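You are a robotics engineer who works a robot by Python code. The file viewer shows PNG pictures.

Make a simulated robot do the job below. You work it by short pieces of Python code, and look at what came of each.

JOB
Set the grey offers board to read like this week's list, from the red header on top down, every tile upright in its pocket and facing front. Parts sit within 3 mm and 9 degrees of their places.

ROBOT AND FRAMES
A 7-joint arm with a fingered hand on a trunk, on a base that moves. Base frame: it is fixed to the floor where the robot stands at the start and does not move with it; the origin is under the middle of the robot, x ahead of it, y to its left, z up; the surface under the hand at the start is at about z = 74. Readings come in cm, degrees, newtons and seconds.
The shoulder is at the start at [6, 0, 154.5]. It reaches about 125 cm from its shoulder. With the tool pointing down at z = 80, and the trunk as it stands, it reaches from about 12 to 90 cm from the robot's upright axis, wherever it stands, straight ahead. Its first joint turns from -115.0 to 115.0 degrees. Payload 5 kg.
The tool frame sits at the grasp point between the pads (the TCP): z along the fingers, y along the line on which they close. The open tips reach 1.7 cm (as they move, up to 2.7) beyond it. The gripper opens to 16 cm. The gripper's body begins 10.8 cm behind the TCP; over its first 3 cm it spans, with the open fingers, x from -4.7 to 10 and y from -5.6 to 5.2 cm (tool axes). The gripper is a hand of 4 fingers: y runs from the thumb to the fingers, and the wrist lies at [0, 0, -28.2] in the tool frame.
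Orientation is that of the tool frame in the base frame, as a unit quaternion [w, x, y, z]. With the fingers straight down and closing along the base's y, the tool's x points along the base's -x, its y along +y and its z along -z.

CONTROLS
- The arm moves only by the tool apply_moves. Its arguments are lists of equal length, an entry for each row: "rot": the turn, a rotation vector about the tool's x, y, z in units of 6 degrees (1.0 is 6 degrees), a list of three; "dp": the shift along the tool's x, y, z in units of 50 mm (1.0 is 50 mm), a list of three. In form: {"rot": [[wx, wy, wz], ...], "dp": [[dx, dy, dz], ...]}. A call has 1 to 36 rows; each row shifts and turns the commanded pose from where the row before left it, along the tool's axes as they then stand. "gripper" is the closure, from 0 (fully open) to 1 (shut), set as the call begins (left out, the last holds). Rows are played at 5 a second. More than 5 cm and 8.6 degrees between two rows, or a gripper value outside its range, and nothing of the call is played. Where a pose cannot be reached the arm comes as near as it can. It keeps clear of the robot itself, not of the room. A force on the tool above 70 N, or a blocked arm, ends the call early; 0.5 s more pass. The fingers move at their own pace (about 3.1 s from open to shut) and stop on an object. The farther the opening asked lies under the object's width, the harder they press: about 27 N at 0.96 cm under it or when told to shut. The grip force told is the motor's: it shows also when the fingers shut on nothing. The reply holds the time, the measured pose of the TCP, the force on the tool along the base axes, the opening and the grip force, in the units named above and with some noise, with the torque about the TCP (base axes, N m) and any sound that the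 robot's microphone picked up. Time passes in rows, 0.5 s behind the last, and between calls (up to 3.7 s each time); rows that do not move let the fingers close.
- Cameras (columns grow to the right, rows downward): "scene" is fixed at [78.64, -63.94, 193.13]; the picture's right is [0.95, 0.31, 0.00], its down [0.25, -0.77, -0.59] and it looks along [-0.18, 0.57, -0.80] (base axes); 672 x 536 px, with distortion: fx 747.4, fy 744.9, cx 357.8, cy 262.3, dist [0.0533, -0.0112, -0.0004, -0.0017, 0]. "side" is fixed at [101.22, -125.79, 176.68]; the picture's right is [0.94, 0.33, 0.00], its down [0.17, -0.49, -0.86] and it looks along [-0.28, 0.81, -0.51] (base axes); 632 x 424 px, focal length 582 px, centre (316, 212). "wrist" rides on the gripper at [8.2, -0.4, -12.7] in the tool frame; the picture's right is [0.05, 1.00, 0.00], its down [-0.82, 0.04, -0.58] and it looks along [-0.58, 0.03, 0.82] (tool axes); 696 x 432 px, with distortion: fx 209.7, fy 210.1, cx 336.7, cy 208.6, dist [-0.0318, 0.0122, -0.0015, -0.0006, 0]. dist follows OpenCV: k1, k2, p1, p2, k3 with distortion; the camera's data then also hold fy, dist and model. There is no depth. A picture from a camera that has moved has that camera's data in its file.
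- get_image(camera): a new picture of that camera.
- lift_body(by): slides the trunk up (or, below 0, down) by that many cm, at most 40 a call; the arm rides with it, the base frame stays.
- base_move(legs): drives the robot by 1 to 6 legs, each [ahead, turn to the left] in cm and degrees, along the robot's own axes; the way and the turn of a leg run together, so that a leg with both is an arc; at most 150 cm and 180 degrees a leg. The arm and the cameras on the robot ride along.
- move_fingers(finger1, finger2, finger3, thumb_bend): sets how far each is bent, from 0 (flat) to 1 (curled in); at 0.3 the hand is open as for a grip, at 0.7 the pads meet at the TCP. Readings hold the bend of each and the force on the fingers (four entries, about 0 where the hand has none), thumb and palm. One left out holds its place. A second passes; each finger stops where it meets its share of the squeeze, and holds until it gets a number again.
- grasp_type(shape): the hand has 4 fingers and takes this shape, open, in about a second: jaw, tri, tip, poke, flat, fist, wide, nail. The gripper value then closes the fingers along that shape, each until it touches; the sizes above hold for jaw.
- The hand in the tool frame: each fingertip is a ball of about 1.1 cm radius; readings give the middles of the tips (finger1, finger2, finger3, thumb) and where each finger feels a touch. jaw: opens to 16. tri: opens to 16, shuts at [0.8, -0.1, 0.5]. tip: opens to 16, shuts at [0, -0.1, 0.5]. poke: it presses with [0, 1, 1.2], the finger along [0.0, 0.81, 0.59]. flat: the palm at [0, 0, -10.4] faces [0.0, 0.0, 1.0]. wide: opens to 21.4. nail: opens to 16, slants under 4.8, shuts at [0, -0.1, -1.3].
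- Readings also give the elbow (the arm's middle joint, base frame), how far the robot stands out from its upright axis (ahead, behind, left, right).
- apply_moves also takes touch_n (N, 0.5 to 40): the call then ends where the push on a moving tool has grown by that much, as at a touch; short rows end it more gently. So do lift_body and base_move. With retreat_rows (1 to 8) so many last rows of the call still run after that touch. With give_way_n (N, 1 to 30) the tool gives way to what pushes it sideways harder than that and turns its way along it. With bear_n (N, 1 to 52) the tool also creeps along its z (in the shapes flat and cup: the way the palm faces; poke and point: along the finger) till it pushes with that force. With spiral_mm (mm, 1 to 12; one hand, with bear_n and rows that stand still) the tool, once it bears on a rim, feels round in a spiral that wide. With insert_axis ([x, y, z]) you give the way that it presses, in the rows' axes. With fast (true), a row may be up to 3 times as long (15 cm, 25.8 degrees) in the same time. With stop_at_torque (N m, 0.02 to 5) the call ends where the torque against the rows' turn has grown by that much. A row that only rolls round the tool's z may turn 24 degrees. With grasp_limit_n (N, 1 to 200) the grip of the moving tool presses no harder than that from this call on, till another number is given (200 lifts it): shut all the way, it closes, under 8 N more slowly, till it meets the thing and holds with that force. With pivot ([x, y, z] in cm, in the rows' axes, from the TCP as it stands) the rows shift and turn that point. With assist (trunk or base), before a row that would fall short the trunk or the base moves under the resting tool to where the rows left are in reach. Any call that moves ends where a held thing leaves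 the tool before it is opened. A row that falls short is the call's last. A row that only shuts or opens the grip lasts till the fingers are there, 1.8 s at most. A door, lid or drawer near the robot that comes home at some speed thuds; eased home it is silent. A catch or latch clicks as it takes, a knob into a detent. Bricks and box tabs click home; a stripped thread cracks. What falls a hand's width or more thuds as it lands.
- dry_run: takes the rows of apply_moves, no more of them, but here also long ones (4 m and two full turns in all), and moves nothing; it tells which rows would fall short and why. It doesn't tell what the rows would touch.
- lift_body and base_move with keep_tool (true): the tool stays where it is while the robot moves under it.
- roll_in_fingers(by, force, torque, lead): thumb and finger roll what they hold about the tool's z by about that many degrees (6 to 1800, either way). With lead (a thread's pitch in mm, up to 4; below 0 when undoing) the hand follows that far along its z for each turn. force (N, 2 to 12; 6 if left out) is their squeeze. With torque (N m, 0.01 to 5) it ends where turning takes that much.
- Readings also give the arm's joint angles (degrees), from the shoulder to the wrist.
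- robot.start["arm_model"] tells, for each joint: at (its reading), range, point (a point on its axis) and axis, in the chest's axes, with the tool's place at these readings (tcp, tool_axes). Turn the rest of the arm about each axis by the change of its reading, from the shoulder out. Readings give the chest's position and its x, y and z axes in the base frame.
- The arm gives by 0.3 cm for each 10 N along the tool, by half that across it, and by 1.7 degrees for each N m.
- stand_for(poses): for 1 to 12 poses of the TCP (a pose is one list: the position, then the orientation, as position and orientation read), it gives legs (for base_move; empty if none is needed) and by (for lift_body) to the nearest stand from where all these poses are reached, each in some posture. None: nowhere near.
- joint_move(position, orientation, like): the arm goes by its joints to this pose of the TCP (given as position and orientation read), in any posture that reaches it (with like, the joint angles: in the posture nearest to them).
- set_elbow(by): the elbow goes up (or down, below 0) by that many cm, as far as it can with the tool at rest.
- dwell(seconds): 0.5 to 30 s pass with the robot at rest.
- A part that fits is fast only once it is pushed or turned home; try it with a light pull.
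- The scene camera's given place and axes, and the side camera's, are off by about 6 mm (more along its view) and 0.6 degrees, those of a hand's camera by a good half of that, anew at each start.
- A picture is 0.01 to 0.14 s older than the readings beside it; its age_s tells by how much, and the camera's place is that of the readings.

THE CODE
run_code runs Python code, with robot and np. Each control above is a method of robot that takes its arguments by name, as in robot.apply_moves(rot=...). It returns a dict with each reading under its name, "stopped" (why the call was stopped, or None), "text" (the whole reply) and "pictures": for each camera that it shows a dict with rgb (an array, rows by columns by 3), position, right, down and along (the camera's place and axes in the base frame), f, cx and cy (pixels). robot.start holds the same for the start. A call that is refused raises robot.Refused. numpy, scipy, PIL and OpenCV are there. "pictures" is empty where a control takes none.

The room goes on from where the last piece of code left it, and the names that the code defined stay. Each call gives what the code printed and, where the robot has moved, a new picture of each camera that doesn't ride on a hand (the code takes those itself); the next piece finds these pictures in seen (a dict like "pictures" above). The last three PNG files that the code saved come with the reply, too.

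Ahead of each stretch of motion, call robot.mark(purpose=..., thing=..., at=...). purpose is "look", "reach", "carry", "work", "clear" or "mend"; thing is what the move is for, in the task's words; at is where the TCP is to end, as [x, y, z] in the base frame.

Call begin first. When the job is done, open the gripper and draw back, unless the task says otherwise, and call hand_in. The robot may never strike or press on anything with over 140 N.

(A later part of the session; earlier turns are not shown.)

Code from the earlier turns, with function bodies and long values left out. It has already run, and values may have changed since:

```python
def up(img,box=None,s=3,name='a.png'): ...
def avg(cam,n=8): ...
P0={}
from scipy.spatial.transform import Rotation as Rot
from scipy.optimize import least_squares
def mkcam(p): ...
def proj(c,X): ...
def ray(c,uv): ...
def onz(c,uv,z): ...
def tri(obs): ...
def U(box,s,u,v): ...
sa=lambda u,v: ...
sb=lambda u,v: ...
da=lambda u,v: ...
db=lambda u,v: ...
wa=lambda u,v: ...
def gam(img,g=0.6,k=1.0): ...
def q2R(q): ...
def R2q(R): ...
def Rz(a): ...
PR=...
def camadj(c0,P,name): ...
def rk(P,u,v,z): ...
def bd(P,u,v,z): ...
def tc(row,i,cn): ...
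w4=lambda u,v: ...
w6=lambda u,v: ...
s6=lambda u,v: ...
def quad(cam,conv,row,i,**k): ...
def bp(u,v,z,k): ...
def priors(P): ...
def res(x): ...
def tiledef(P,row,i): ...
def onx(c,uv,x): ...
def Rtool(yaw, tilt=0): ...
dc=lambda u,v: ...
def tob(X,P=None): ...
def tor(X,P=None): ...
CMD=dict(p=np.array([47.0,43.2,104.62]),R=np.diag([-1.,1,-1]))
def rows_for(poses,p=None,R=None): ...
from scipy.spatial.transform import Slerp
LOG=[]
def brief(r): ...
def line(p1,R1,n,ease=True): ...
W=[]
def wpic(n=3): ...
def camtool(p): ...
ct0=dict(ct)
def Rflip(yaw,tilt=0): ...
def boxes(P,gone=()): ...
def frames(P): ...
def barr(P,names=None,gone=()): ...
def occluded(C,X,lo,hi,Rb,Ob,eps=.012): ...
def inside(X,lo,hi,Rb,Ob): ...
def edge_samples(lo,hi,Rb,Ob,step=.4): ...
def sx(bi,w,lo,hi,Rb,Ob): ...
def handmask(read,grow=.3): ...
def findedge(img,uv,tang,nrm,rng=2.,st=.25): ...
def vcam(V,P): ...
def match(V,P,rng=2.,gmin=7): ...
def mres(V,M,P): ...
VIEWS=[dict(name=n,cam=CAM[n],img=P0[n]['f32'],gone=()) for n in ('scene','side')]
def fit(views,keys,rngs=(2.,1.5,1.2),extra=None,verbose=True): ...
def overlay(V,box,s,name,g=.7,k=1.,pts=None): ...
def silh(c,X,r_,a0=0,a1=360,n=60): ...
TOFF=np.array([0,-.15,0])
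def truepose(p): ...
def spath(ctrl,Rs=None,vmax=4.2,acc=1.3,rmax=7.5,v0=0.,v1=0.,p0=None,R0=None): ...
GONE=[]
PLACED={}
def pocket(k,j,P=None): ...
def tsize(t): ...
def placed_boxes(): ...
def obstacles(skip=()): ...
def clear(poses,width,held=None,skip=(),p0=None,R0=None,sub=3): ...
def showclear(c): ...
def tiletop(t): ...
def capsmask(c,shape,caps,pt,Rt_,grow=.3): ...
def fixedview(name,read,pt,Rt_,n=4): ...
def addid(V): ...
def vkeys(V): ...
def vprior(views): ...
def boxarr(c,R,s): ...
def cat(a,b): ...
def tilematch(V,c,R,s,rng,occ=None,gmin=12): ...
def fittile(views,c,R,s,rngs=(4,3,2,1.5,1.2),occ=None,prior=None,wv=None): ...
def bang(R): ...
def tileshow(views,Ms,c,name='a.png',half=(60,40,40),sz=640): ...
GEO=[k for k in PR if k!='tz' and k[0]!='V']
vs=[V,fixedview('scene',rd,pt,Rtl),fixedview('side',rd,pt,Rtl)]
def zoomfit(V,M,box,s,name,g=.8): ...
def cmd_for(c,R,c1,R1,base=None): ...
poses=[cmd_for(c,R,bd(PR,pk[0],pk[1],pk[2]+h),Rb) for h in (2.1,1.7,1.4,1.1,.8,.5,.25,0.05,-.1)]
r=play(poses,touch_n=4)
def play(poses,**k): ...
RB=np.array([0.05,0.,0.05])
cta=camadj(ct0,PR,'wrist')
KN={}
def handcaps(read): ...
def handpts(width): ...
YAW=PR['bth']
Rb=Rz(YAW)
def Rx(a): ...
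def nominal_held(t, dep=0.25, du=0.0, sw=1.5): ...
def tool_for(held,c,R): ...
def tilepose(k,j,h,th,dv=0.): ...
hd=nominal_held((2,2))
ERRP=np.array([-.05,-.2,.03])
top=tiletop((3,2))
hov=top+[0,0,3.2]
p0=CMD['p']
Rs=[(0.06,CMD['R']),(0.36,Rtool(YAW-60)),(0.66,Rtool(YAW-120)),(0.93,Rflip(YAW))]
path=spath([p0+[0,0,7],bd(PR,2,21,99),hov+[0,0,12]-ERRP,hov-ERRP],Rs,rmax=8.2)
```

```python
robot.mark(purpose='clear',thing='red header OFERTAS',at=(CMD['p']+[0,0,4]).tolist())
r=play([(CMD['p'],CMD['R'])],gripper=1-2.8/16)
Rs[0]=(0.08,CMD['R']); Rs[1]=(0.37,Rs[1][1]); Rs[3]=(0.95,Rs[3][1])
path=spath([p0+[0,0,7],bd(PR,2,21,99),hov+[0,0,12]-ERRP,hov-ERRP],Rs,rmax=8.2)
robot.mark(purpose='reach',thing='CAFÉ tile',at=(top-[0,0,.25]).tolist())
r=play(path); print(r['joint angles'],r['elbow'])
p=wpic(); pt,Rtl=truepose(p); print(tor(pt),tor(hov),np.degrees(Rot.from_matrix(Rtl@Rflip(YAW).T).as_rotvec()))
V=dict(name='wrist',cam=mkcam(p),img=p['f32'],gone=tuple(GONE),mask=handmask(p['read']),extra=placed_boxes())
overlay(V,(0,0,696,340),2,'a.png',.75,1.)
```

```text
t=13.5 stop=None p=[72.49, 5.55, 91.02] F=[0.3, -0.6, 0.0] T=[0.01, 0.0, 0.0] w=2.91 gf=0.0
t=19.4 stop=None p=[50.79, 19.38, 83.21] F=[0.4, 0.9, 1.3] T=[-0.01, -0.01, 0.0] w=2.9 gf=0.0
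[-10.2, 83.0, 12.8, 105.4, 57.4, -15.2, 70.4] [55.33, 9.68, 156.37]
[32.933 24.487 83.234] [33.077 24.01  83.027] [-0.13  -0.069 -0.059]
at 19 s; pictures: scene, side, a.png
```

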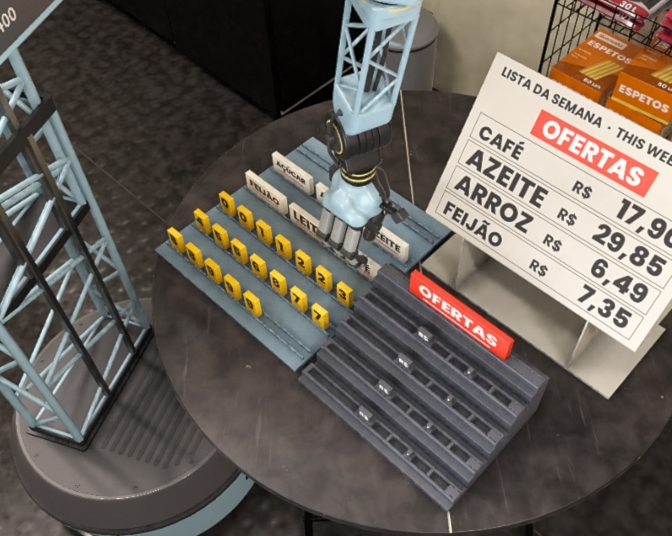

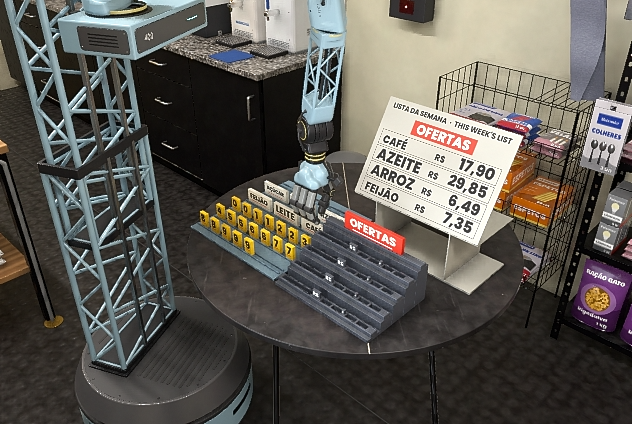

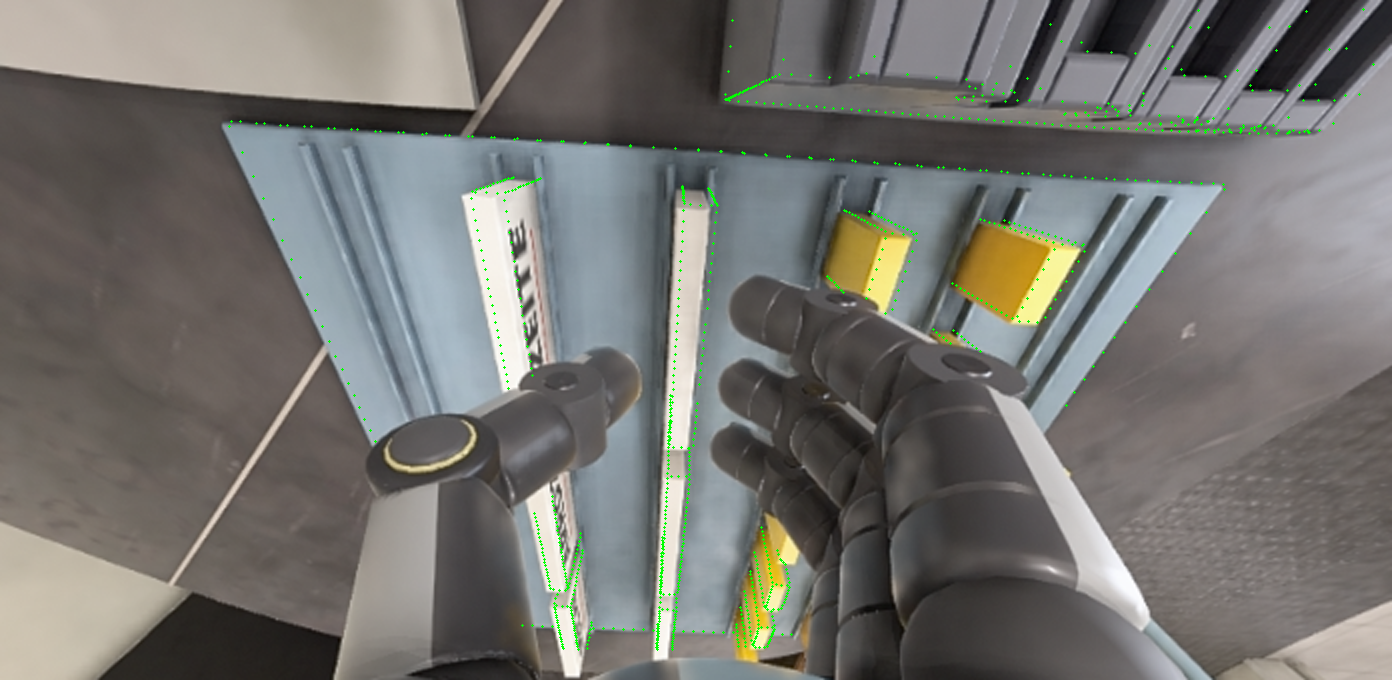

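```python
VIEWS.append(addid(V))
Ms=fit(VIEWS,GEO+[k for v_ in VIEWS[2:] for k in vkeys(v_)],(4.,3.,2.,1.5,1.2),extra=vprior(VIEWS))
cta=camadj(ct0,PR,'wrist'); print(cta['C'])
# fingertip outlines -> offset of the true pinch frame
def tipfit(p):
    ft=np.array(p['read']['fingertips']); x=np.zeros(3); out=[]
    for t,r_,a in zip(ft,[1.1,1.1,1.1,1.2],[(110,250),(120,240),(120,240),(-70,50)]):
        uv=silh(cta,t,r_,*a,25); cen=proj(cta,t); nr=uv-cen; nr/=np.linalg.norm(nr,axis=1)[:,None]
        off,g,ok=findedge(p['f32'],uv,np.stack([nr[:,1],-nr[:,0]],1),nr,3.5)
        o=least_squares(lambda d:nr@d-off,[0,0],loss='soft_l1',f_scale=.3).x
        out.append(o*((t-cta['C'])@cta['R'][2])/210)
    return np.array(out)
for w_ in (W[1],W[-1]): print(tipfit(w_))
overlay(V,(0,0,696,340),2,'a.png',.75,1.)
```

```text
rx=10.50±0.08; ry=11.40±0.08; rth=-25.10±0.07; rW=40.07±0.07; rD=44.01±0.06; rz=74.85±0.15; t=1.18±0.00; dw=3.02±0.01; dz=79.93±0.15; nw=11.04±0.02; nz=79.91±0.15; hw=20.03±0.04; hz=80.88±0.15; v0=3.48±0.04; du0=3.55±0.05; dup=5.51±0.01; nu0=7.06±0.06; nup=13.02±0.03; hu=20.07±0.08; bx=48.06±0.06; by=-7.30±0.06; bth=-25.08±0.07; bW=33.53±0.04; sd=4.80±0.01; sh=2.60±0.01; bz=75.45±0.15; rv0=1.16±0.01; rv1=3.51±0.01; rh=1.26±0.01; pv0=1.65±0.01; pv1=3.12±0.01; nL=0.81±0.01; nR=12.06±0.02; pw=3.23±0.01; p0=17.36±0.02; p1=21.13±0.03; p2=25.96±0.04; p3=29.76±0.04; hL=6.60±0.03; hR=26.87±0.05; scenetx=0.11±0.14; scenety=-0.04±0.13; scenetz=1.75±0.19; scenewx=-0.53±0.04; scenewy=0.55±0.05; scenewz=-0.08±0.07; sidetx=0.19±0.20; sidety=0.16±0.16; sidetz=0.44±0.24; sidewx=0.27±0.04; sidewy=-0.02±0.06; sidewz=-0.11±0.06; wristtx=-0.12±0.05; wristty=0.26±0.09; wristtz=-0.17±0.12; wristwx=0.20±0.06; wristwy=0.19±0.07; wristwz=0.37±0.08; v1=9.99±0.03; v2=16.52±0.04; v3=24.03±0.05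; v4=31.54±0.06; v5=39.57±0.08; sL=12.67±0.02; sR=15.20±0.02; sH=3.27±0.01; sv0=2.04±0.01; sv1=2.78±0.01; cL=23.20±0.03; cR=23.87±0.03; cH=2.48±0.02; cv0=1.96±0.02; cv1=2.78±0.02; V1tx=0.05±0.05; V1ty=0.10±0.05; V1tz=0.03±0.05; V1wx=-0.01±0.07; V1wy=0.07±0.07; V1wz=-0.01±0.06; V2tx=0.02±0.04; V2ty=-0.04±0.04; V2tz=-0.01±0.04; V2wx=0.03±0.07; V2wy=0.03±0.07; V2wz=0.02±0.06; V3tx=-0.01±0.04; V3ty=-0.01±0.04; V3tz=-0.08±0.04; V3wx=-0.05±0.07; V3wy=-0.00±0.07; V3wz=0.03±0.06; V4tx=-0.10±0.06; V4ty=0.04±0.05; V4tz=-0.02±0.05; V4wx=0.03±0.08; V4wy=-0.04±0.08; V4wz=0.16±0.07; V5tx=0.02±0.08; V5ty=-0.06±0.07; V5tz=0.08±0.05; V5wx=0.09±0.07; V5wy=0.04±0.07; V5wz=-0.03±0.07
[(2934, 0.18), (2952, 0.22), (2416, 0.16), (1235, 0.18), (839, 0.2), (780, 0.16), (1015, 0.2)]
[  8.082  -0.518 -12.988]
[[ 0.134 -0.119]
 [ 0.15  -0.024]
 [ 0.144  0.02 ]
 [ 0.073 -0.032]]
[[ 0.261 -0.041]
 [ 0.254  0.006]
 [ 0.258  0.021]
 [ 0.047 -0.019]]
at 19 s; pictures: a.png
```

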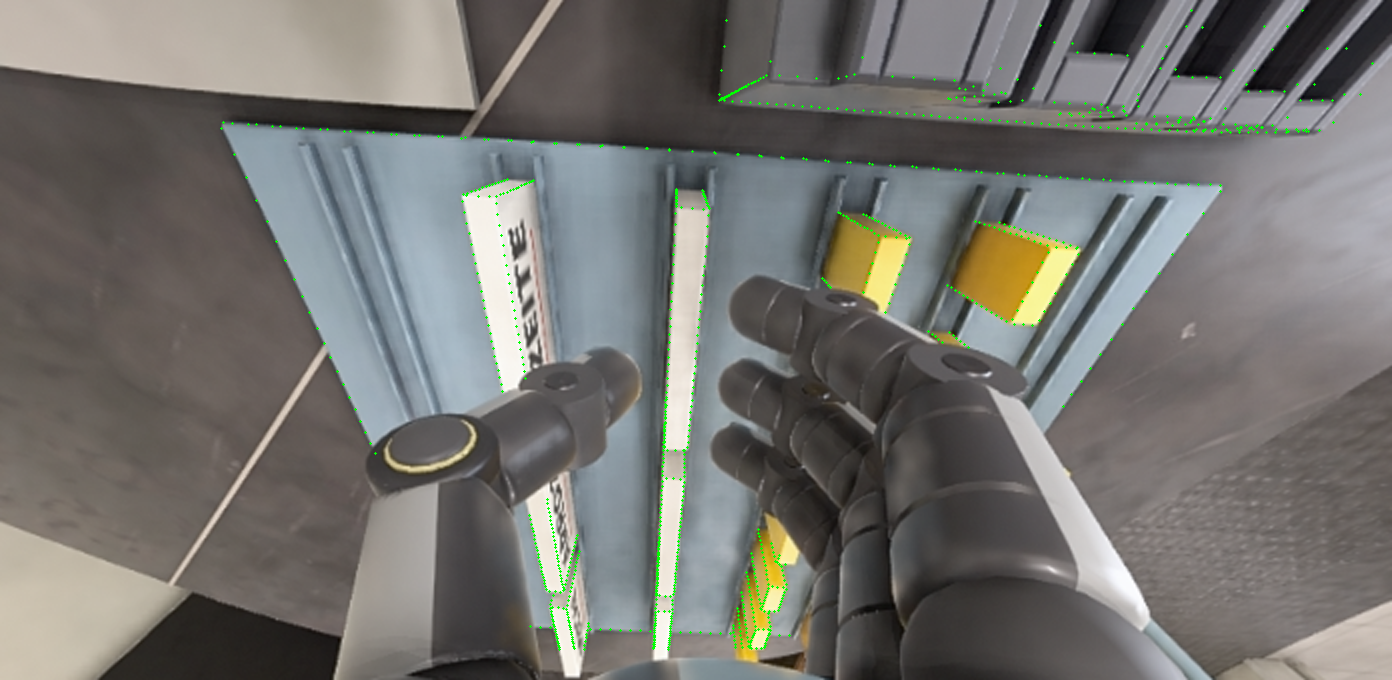

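```python
TOFF=np.zeros(3); YAW=PR['bth']; Rb=Rz(YAW)
def onzt(c,uv,z): return onz(c,np.array(uv,float),z)
print('header top edges in tool frame',onzt(cta,wa(661,380),-.85),onzt(cta,wa(698,380),-.85))
def viewpose(V):
    c=vcam(V,PR); Rt_=c['R'].T@cta['R']; return c['C']-Rt_@cta['C'],Rt_
for v_,w_ in zip(VIEWS[3:],[W[0],W[1],W[3],W[5]]):
    a,b=viewpose(v_); print(Rb.T@(a-w_['cmd']['p']),Rb.T@(a-w_['read']['position']),np.degrees(Rot.from_matrix(Rb.T@b@w_['cmd']['R'].T@Rb).as_rotvec()))
pt,Rtl=viewpose(V); ERRP=pt-CMD['p']; print(tor(pt),tor(tiletop((3,2))))
```

```text
header top edges in tool frame [ 0.959 -0.639 -0.85 ] [ 1.033  0.595 -0.85 ]
[ 0.047 -0.167 -0.078] [-0.022 -0.214  0.022] [-0.319 -0.032  0.157]
[-0.002 -0.155  0.047] [ 0.003 -0.097 -0.021] [ 0.076  0.014 -0.069]
[ 0.172 -0.364  0.147] [ 0.131 -0.23  -0.084] [ 0.161  0.044 -0.071]
[-0.119  0.112  0.147] [-0.084 -0.113 -0.067] [-0.079 -0.026 -0.103]
[33.016 24.203 83.143] [33.097 24.028 79.907]
at 19 s; pictures: none, as the robot has not moved
```

```python
DEP=.3
GSHUT=1-.55/16
def wview(p): return dict(name='wrist',cam=mkcam(p),img=p['f32'],gone=tuple(GONE),mask=handmask(p['read'],.25),extra=placed_boxes())
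def locate(V,rngs=(3.,2.,1.3)):
    addid(V); Ms=fit([V],vkeys(V),rngs,extra=vprior([V]),verbose=False)
    e=np.median(abs(mres(V,Ms[0],PR))); return (*viewpose(V),len(Ms[0]['bi']),round(float(e),2))
t=(3,2); g=tiletop(t)-[0,0,DEP]
path=spath([g-ERRP+[0,0,2],g-ERRP],[(1,Rflip(YAW))],vmax=2)
showclear(clear([(a+ERRP,b) for a,b in path],2.8,skip=[t],p0=pt))
r=play(path)
r=play([(CMD['p'],CMD['R'])],gripper=GSHUT,grasp_limit_n=12)
print(r['finger forces'],r['fingertips'],r.get('touch'))
GONE.append(t)
p=wpic(); V=wview(p); V['extra']=cat(V['extra'],boxarr(tiletop(t)-[0,0,5.03],Rb,tsize(t)))
pt,Rtl,n,e=locate(V); print(tor(pt),n,e)
c,R,sdv,Ms=fittile([V],tiletop(t)-[0,0,5.03],Rb,tsize(t),rngs=(3,2,1.3))
print(tor(c),bang(R),sdv,'tool',(c-pt)@Rtl)
zoomfit(V,Ms[0],(240,40,440,280),5,'a.png')
```

```text
3.36 f1.1/T26 | 2.17 f1.1/T26 | 1.53 f1.1/T26 | 1.4 f1.1/T26
t=20.5 stop=None p=[50.73, 18.88, 79.57] F=[-0.4, 0.1, 0.0] T=[0.02, 0.0, 0.0] w=2.9 gf=0.0
t=22.2 stop=None p=[50.71, 18.89, 79.56] F=[0.7, 0.3, 0.1] T=[-0.02, 0.0, -0.01] w=1.16 gf=11.4
[3.3, 2.9, 2.8, 0.1, 8.6, 0.1] [[2.96, 1.31, 0.53], [0.04, 1.5, 0.63], [-3.03, 1.48, 0.51], [-0.05, -1.62, 0.3]] [[2.98, 0.59, 0.53], [0.03, 0.6, 0.45], [-3.02, 0.63, 0.45], [0.11, -0.52, 0.38]]
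[33.236 23.757 79.609] 449 0.37
[33.234 23.941 74.975] [0.564 0.391 1.05 ] [0.024 0.031 0.033 0.341 0.239 0.237] tool [ 0.033 -0.18   4.634]
at 22 s; pictures: scene, side, a.png
```

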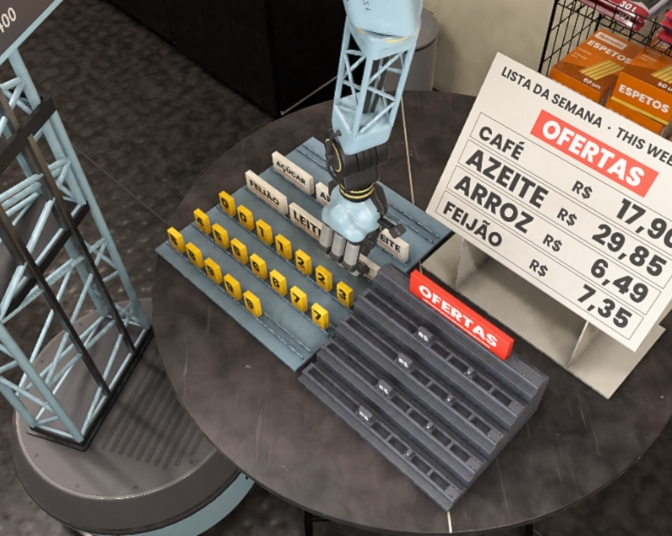

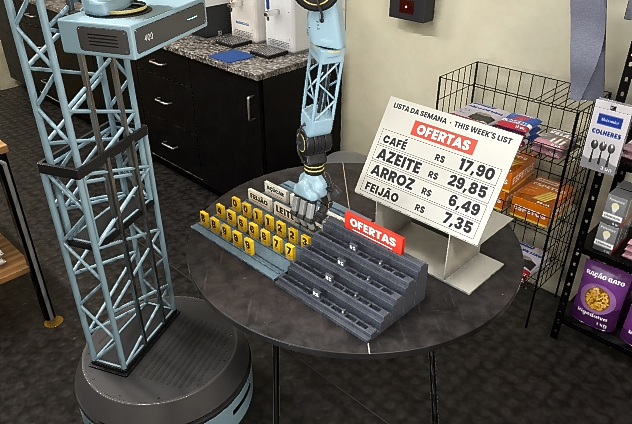

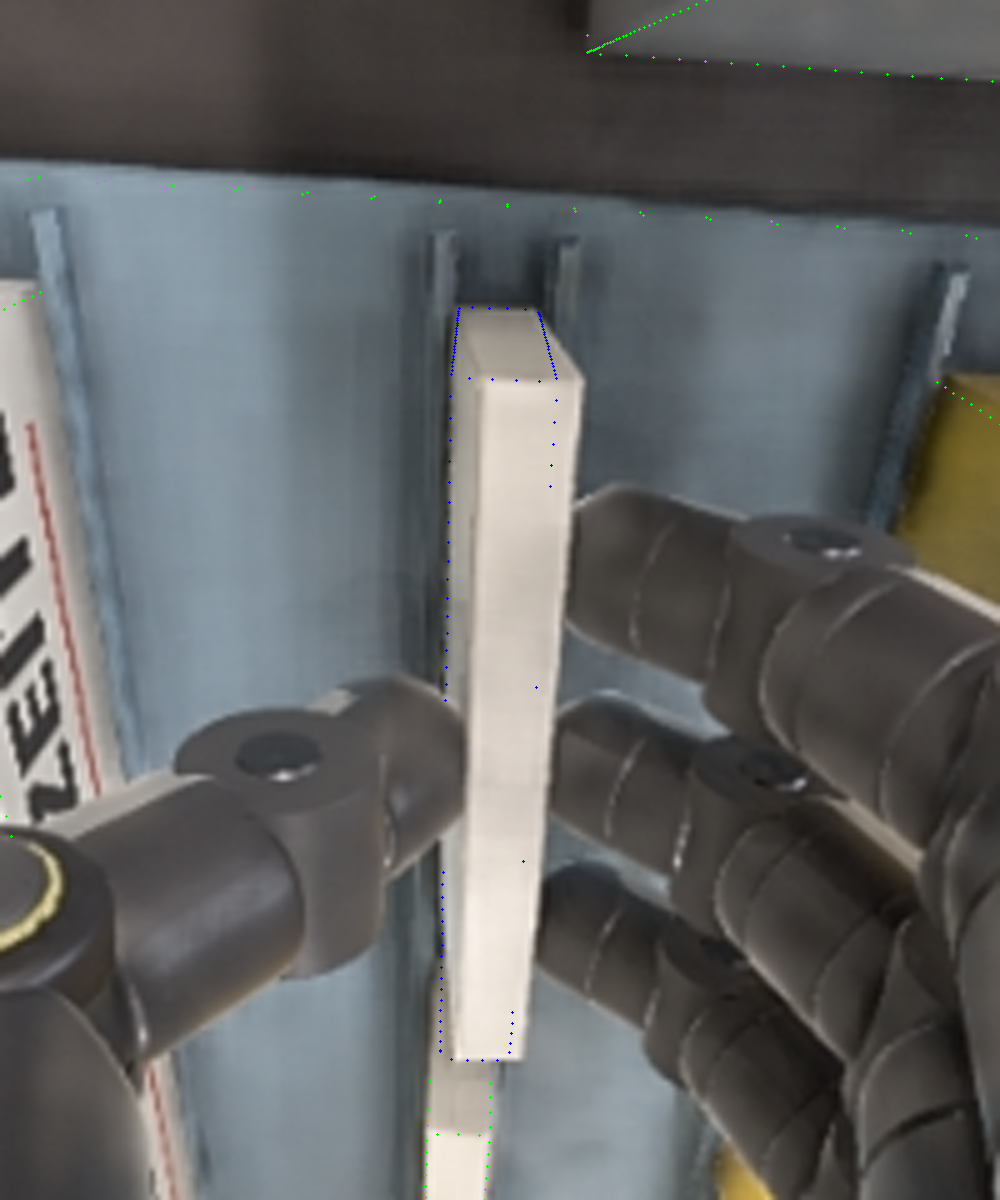

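```python
BIAS=Rb@np.array([0,-.15,-.04])
def wview(p):
    a,R_=camtool(p); rd=p['read']
    Rt_=Slerp([0,1],Rot.from_matrix([R_,q2R(rd['orientation'])]))(.6).as_matrix(); pt_=np.array(rd['position'])+BIAS
    cam=dict(ct0); cam['C']=pt_+Rt_@ct0['C']; cam['R']=ct0['R']@Rt_.T
    return dict(name='wrist',cam=cam,img=p['f32'],gone=tuple(GONE),mask=handmask(rd,.25),extra=placed_boxes(),read=rd)
def tscore(views,c,R,s,occ=None):
    sc=0;n=0
    for V in views:
        M=tilematch(V,c,R,s,1.,occ,gmin=6)
        if M is None: continue
        e=((proj(M['cam'],M['L']@R.T+c)-M['uv'])*M['nr']).sum(1)
        L=np.r_[np.linalg.norm(np.diff(M['uv'],axis=0),axis=1),1]; L=np.where(L>6,1.5,L)
        sc+=(np.minimum(M['g'],45)*np.exp(-.5*(e/.5)**2)*L).sum()
    return sc
def heldfit(views,pt,Rtl,t,du=0.,occ=None,sws=(-2,1,3,5,8),dep=None,rolls=(0,)):
    s=tsize(t); out=[]
    def prior(c,R):
        n_=(Rtl.T@R)[:,1]; d=(np.array([0,0.,.45])-(c-pt)@Rtl)@n_
        return [d/.08]
    for sw in sws:
      for ro in rolls:
        h=nominal_held(t,DEP if dep is None else dep,du,sw); D=Rot.from_euler('y',ro,degrees=True).as_matrix(); pin=np.array([0,0,.45])
        hc=D@(h[0]+[0,.1,0]-pin)+pin
        c,R,sdv,Ms=fittile(views,pt+Rtl@hc,Rtl@D@h[1],s,rngs=(2.5,1.8,1.2),occ=occ,prior=prior)
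        out.append((tscore(views,c,R,s,occ),c,R,sdv,Ms))
    out.sort(key=lambda a:-a[0]); return out[0][1:],[(int(a[0]),round(float(bang(a[2])[0]),1)) for a in out]
V=wview(p); V['extra']=cat(V['extra'],boxarr(tiletop(t)-[0,0,5.03],Rb,tsize(t)))
pt,Rtl,n,e=locate(V,(4,3,2,1.3)); print(tor(pt),n,e,[round(PR[k],2) for k in vkeys(V)])
(c,R,sdv,Ms),sc=heldfit([V],pt,Rtl,t)
print(tor(c),bang(R),sdv,'tool',(c-pt)@Rtl,sc)
zoomfit(V,Ms[0],(240,40,440,280),5,'a.png')
held=((c-pt)@Rtl,Rtl.T@R,tsize(t)); ERRP=pt-CMD['p']; print(Rb.T@ERRP)
TH=12.
ph,Rh=tool_for(held,*tilepose(3,'n',PR['rh']+.9,TH))
def carry_path(ph,Rh,err0,err1,lift=9.,over=5.,mid=None):
    p0=CMD['p']; a=p0+[0,0,lift]; b=ph-err1+[0,0,over]
    return spath([a]+(mid or [])+[b,ph-err1],[(.12,CMD['R']),(.8,Rh)])
E1=Rb@np.array([0.05,-.25,.1])
path=carry_path(ph,Rh,ERRP,E1,lift=14,over=5)
showclear(clear([(a+ERRP,b) for a,b in path],1.0,held,p0=pt)); print(robot.dry_run(**rows_for(path))['text'])
```

```text
[33.154 23.775 79.596] 556 0.35 [np.float64(-0.09), np.float64(0.04), np.float64(-0.02), np.float64(0.24), np.float64(-0.01), np.float64(-0.07)]
[33.175 24.082 74.96 ] [5.162 0.134 0.436] [0.018 0.015 0.032 0.238 0.2   0.114] tool [ 0.026 -0.31   4.636] [(10730, 5.2), (10697, 5.1), (10690, 5.1), (10649, 5.1), (10628, 5.1)]
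[-0.063 -0.141  0.136]
2.03 f1.1/T26, 0.26 tile/plate | 2.5 f1.1/T26, 1.35 tile/plate | 4.09 f1.1/T26, 2.25 tile/T31 | 3.49 f1.0/br4, 1.82 tile/step4 | 3.4 f1.0/dv40, 0.41 tile/br4 | 4.07 f1.0/dv40, 0.76 tile/br4 | 4.19 f1.0/P4h, 1.9 tile/P4h | 3.43 f1.0/P4h, 0.74 tile/P4h | 2.02 th.0/P4h, 1.76 tile/P4h | 1.52 th.0/P4h, 1.28 tile/rs3 | 1.03 th.1/P4h, 0.87 tile/rs3 | 0.81 th.1/P4h, 0.81 tile/dv30
every row is in reach
fingertips at the last pose, as now bent (base frame): [[62.8, 2.1, 89.2], [60.1, 3.3, 89.2], [57.4, 4.6, 89.2], [61.4, 6.1, 89.9]]
at 22 s; pictures: scene, side, a.png
```

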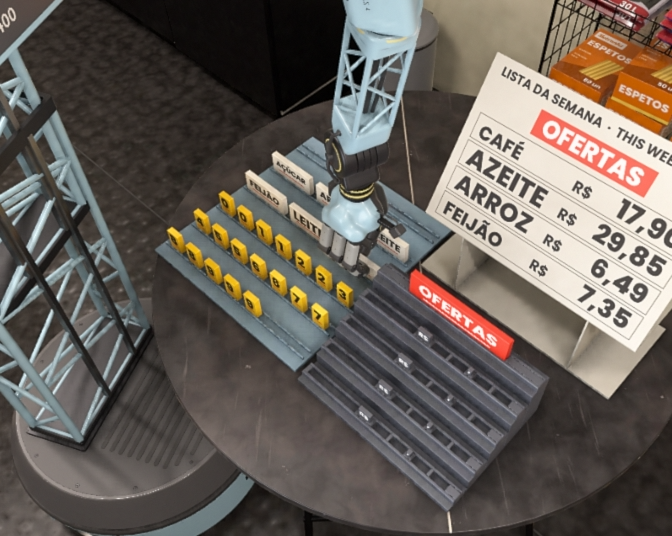

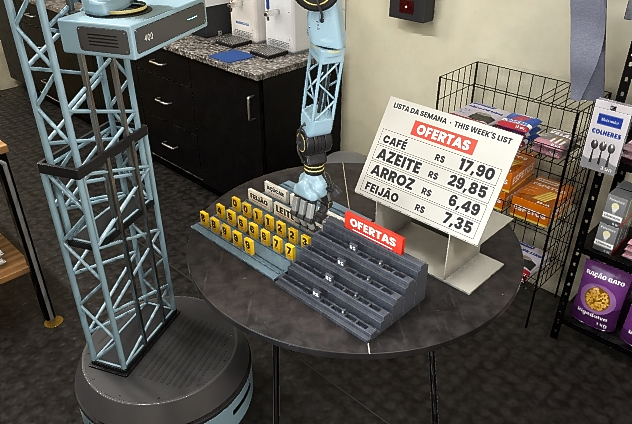

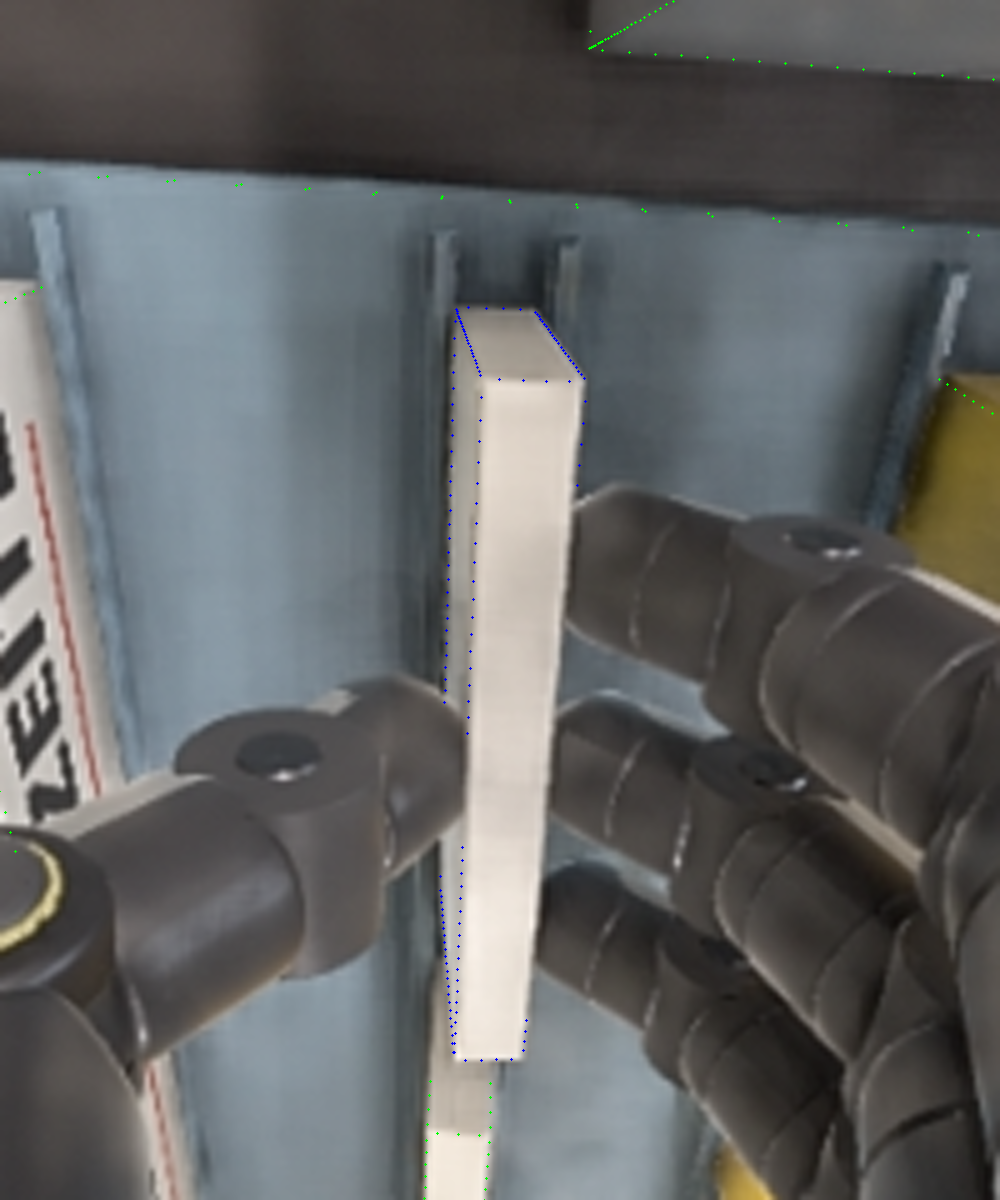

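```python
overlay(V,(0,0,696,340),2,'a.png',.75,1.)
sc2,_=avg('scene',4)
d=np.abs(sc2['f32']-P0['scene']['f32']).mean(2)
up(np.clip(d*5,0,255).astype(np.uint8),(140,120,560,520),3,'b.png')
```

```text
at 22 s; pictures: a.png, b.png
```

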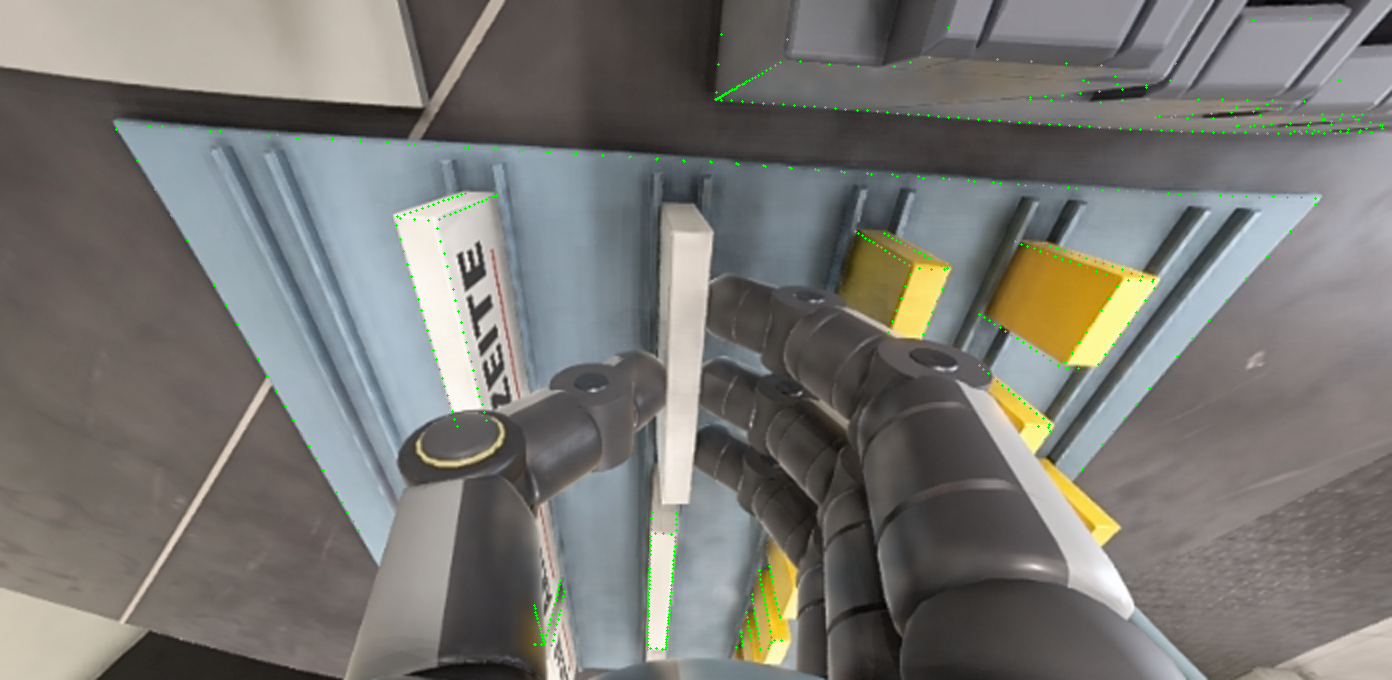

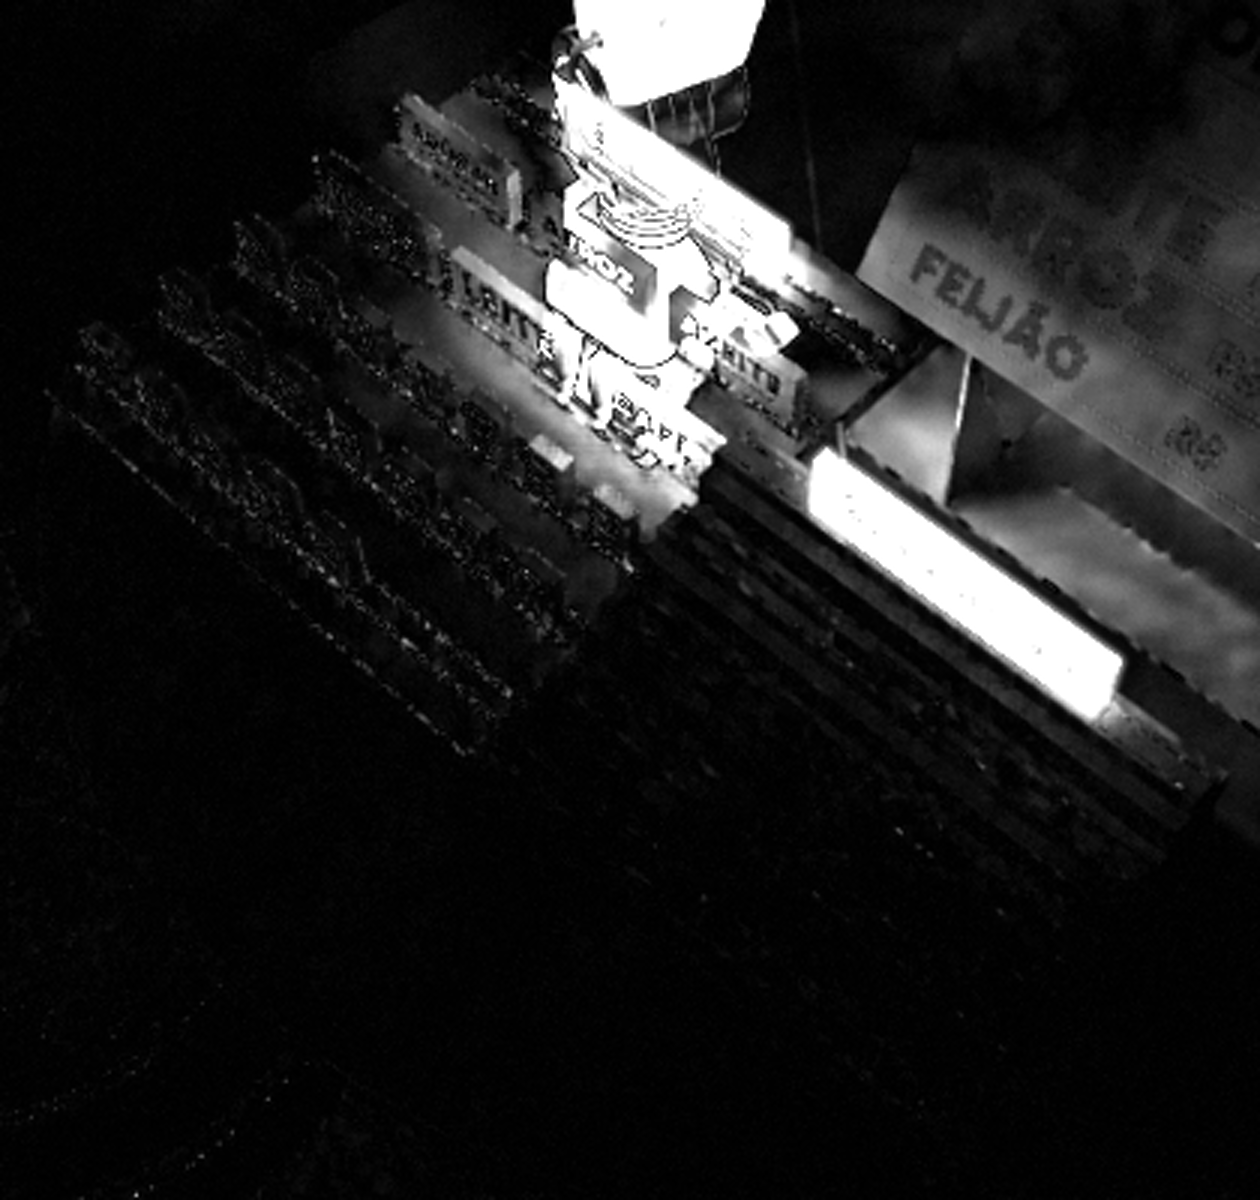

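```python
def rackfit(views,apply=False,rngs=(3,2,1.3)):
    old=dict(PR); ks=['rx','ry','rth']+[k for v_ in views if 'id' in v_ for k in vkeys(v_)]
    Ms=fit(views,ks,rngs,extra=vprior(views),verbose=False)
    d=Rb.T@(rk(PR,20,22,0)-rk(old,20,22,0)); out=(d[:2],PR['rth']-old['rth'],[round(float(np.median(abs(mres(v_,M,PR)))),2) for v_,M in zip(views,Ms)])
    if not apply: PR.update(old)
    return out
print('start',rackfit([VIEWS[0]]),rackfit([VIEWS[1]]))
print('header hover',rackfit([vs[1]]),rackfit([vs[2]]))
rd=V['read']; fs=[fixedview('scene',rd,pt,Rtl),fixedview('side',rd,pt,Rtl)]
for v_ in fs: v_['extra']=V['extra']
print('now',rackfit([fs[0]]),rackfit([fs[1]]),rackfit([V]+fs))
```

```text
start (array([ 0.009, -0.004]), np.float64(0.014468084696812156), [0.18]) (array([ 0.017, -0.006]), np.float64(-0.011922706952589124), [0.23])
header hover (array([ 0.004, -0.015]), np.float64(0.030750639495671805), [0.19]) (array([ 0.012, -0.019]), np.float64(-0.01953870926841006), [0.24])
now (array([ 0.006, -0.017]), np.float64(0.02400104480696541), [0.19]) (array([ 0.008, -0.022]), np.float64(-0.004756472749871676), [0.25]) (array([ 0.068, -0.045]), np.float64(-0.017103760410417834), [0.34, 0.22, 0.25])
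at 22 s; pictures: none, as the robot has not moved
```

```python
_match=match
def match(V,P,rng=2.,gmin=7):
    M=_match(V,P,rng,gmin)
    if V.get('only'):
        isr=np.array([n[0]=='T' or n=='plate' for n in M['names']])[M['bi']]
        k=isr if V['only']=='r' else ~isr
        for a in ('bi','w','ax','eid','uv','nr','g'): M[a]=M[a][k]
    return M
V['only']='r'
pt,Rtl,n,e=locate(V,(4,3,2,1.3)); print(tor(pt),tor(np.array(rd['position'])),n,e,[round(PR[k],2) for k in vkeys(V)])
overlay(V,(0,0,696,340),2,'a.png',.75,1.)
(c,R,sdv,Ms),sc=heldfit([V],pt,Rtl,t,sws=(5,))
held=((c-pt)@Rtl,Rtl.T@R,tsize(t)); ERRP=pt-CMD['p']; print(Rb.T@ERRP,held[0],bang(R))
ph,Rh=tool_for(held,*tilepose(3,'n',PR['rh']+.9,TH))
p0=CMD['p']
path=spath([p0+[0,0,8],bd(PR,-6,17.5,93),ph-E1+Rb@np.array([0,-1.2,4]),ph-E1],[(.12,CMD['R']),(.7,Rh)])
showclear(clear([(a+ERRP,b) for a,b in path],1.0,held,p0=pt))
```

```text
[33.046 23.778 79.579] [33.236 23.839 79.56 ] 483 0.2 [np.float64(-0.11), np.float64(0.17), np.float64(0.06), np.float64(0.07), np.float64(-0.03), np.float64(-0.07)]
[-0.171 -0.138  0.118] [ 0.026 -0.309  4.636] [ 5.136 -0.044  0.45 ]
2.02 f1.1/T26, 0.23 tile/plate | 2.42 f1.1/T26, 1.22 tile/plate | 3.74 f1.1/T26, 2.04 tile/T31 | 4.15 f1.0/dv40, 2.72 tile/T31 | 4.0 f1.0/fr4, 2.06 tile/step4 | 4.14 f1.0/fr4, 0.82 tile/fr4 | 4.84 f1.0/fr4, 0.7 tile/fr4 | 5.31 th.0/fr4, 2.4 tile/fr4 | 4.55 th.0/P4h, 3.44 tile/fr4 | 3.06 th.0/P4h, 3.06 tile/rs3 | 1.99 th.0/P4h, 1.39 tile/rs3 | 1.13 th.1/P4h, 0.99 tile/rs3 | 0.83 th.1/P4h, 0.79 tile/dv30
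at 22 s; pictures: a.png
```

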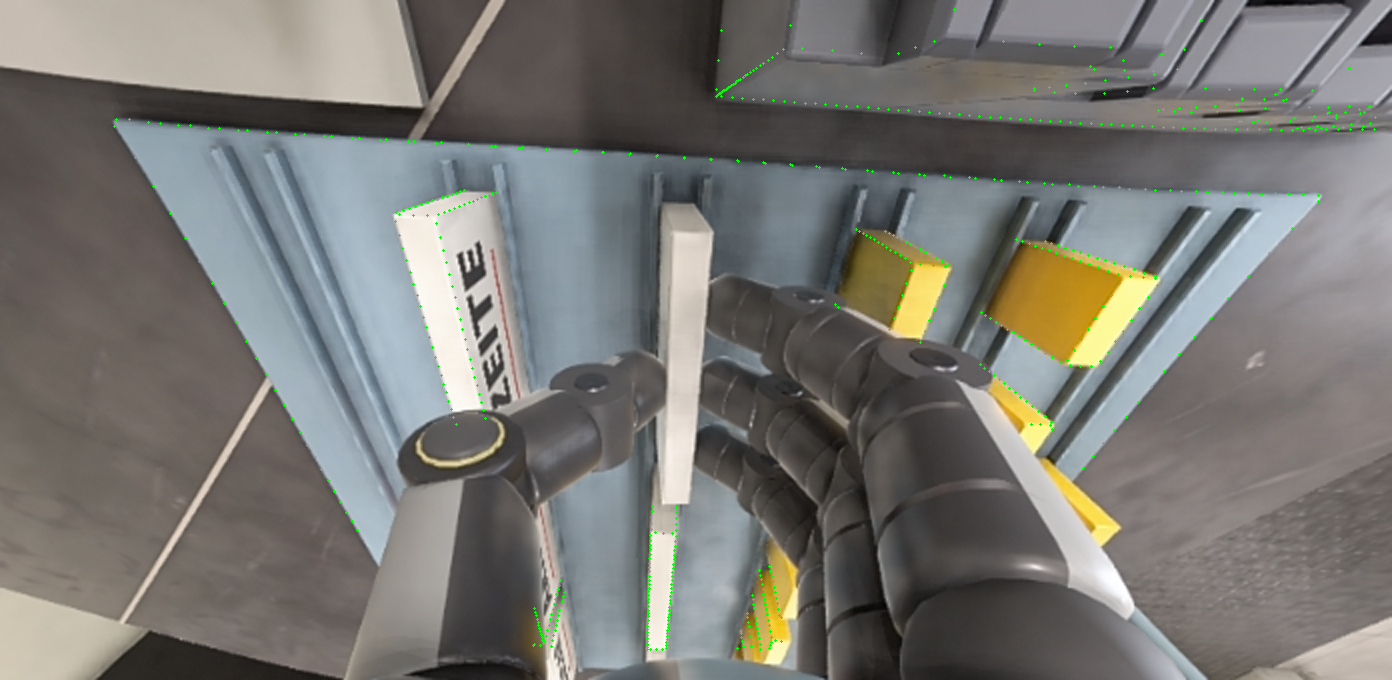

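```python
VIEWS.append(V)
path=spath([p0+[0,0,11],bd(PR,-7,17,95),ph-E1+Rb@np.array([0,-1.2,4.5]),ph-E1],[(.12,CMD['R']),(.7,Rh)])
cl=clear([(a+ERRP,b) for a,b in path],1.0,held,p0=pt); showclear(cl)
assert min(a[1][0] for a in cl[2:-3])>1.5
robot.mark(purpose='carry',thing='CAFÉ tile',at=(ph-[0,0,1.6]).tolist())
r=play(path); print(r['joint angles'],r['finger forces'])
def measure(t,held,name='a.png',du=0.):
    p=wpic(); V=wview(p); V['only']='b'; rd=p['read']; pt,Rtl=viewpose(V)
    ex=V['extra']; V['extra']=cat(ex,boxarr(pt+Rtl@held[0],Rtl@held[1],held[2]+[.3,.5,0]))
    pt,Rtl,n,e=locate(V,(3,2,1.3)); sw0=np.degrees(Rot.from_matrix(held[1]@np.diag([1.,-1,-1])).as_rotvec())[0]
    (c,R,sdv,Ms),sc=heldfit([V],pt,Rtl,t,du,sws=(sw0-3,sw0,sw0+3))
    print('loc',n,e,[round(float(PR[k]),2) for k in vkeys(V)],'err',Rb.T@(pt-CMD['p']))
    print('tile',tob(c),bang(R),'sd',sdv,'tool',(c-pt)@Rtl,'sw',np.degrees(Rot.from_matrix(Rtl.T@R@np.diag([1.,-1,-1])).as_rotvec()),sc)
    V['extra']=cat(ex,boxarr(c,R,held[2]))
    zoomfit(V,Ms[0],(215,20,465,270),5,name,.7)
    return V,pt,Rtl,c,R
V,pt,Rtl,c,R=measure(t,held); print(pocket(3,'n'))
overlay(V,(0,0,696,340),2,'b.png',.75,1.)
```

```text
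2.02 f1.1/T26, 0.23 tile/plate | 2.44 f1.1/T26, 1.25 tile/plate | 3.88 f1.1/T26, 1.98 tile/T31 | 4.57 f1.1/fr4, 2.72 tile/T31 | 4.75 f1.0/dv40, 2.82 tile/dv40 | 5.6 f1.0/fr4, 2.64 tile/dv40 | 6.36 f1.0/fr4, 2.6 tile/fr4 | 6.98 f1.0/fr4, 2.94 tile/fr4 | 6.8 th.0/fr4, 3.95 tile/fr4 | 4.88 th.0/P4h, 3.91 tile/P4h | 3.17 th.0/P4h, 3.21 tile/rs3 | 1.98 th.0/P4h, 1.38 tile/rs3 | 1.12 th.1/P4h, 0.99 tile/rs3 | 0.83 th.1/P4h, 0.79 tile/dv30
t=25.6 stop=None p=[60.83, 4.72, 89.98] F=[-0.6, 0.1, -0.8] T=[-0.01, -0.02, -0.02] w=1.08 gf=11.9
[6.9, 74.9, 9.4, 105.8, 44.7, -3.9, 66.3] [3.1, 2.8, 3.2, 0.1, 8.9, 0.0]
loc 427 0.18 [-0.08, 0.0, 0.05, 0.13, 0.01, 0.07] err [0.055 0.043 0.033]
tile [ 6.411 17.227 85.388] [13.578  0.867 -0.071] sd [0.018 0.017 0.034 0.25  0.345 0.131] tool [ 0.021 -0.454  4.625] sw [ 6.835 -0.627 -0.442] [(11329, 13.6), (11311, 13.6), (11291, 13.6)]
[ 6.435 16.799 83.268]
at 26 s; pictures: scene, side, a.png, b.png
```

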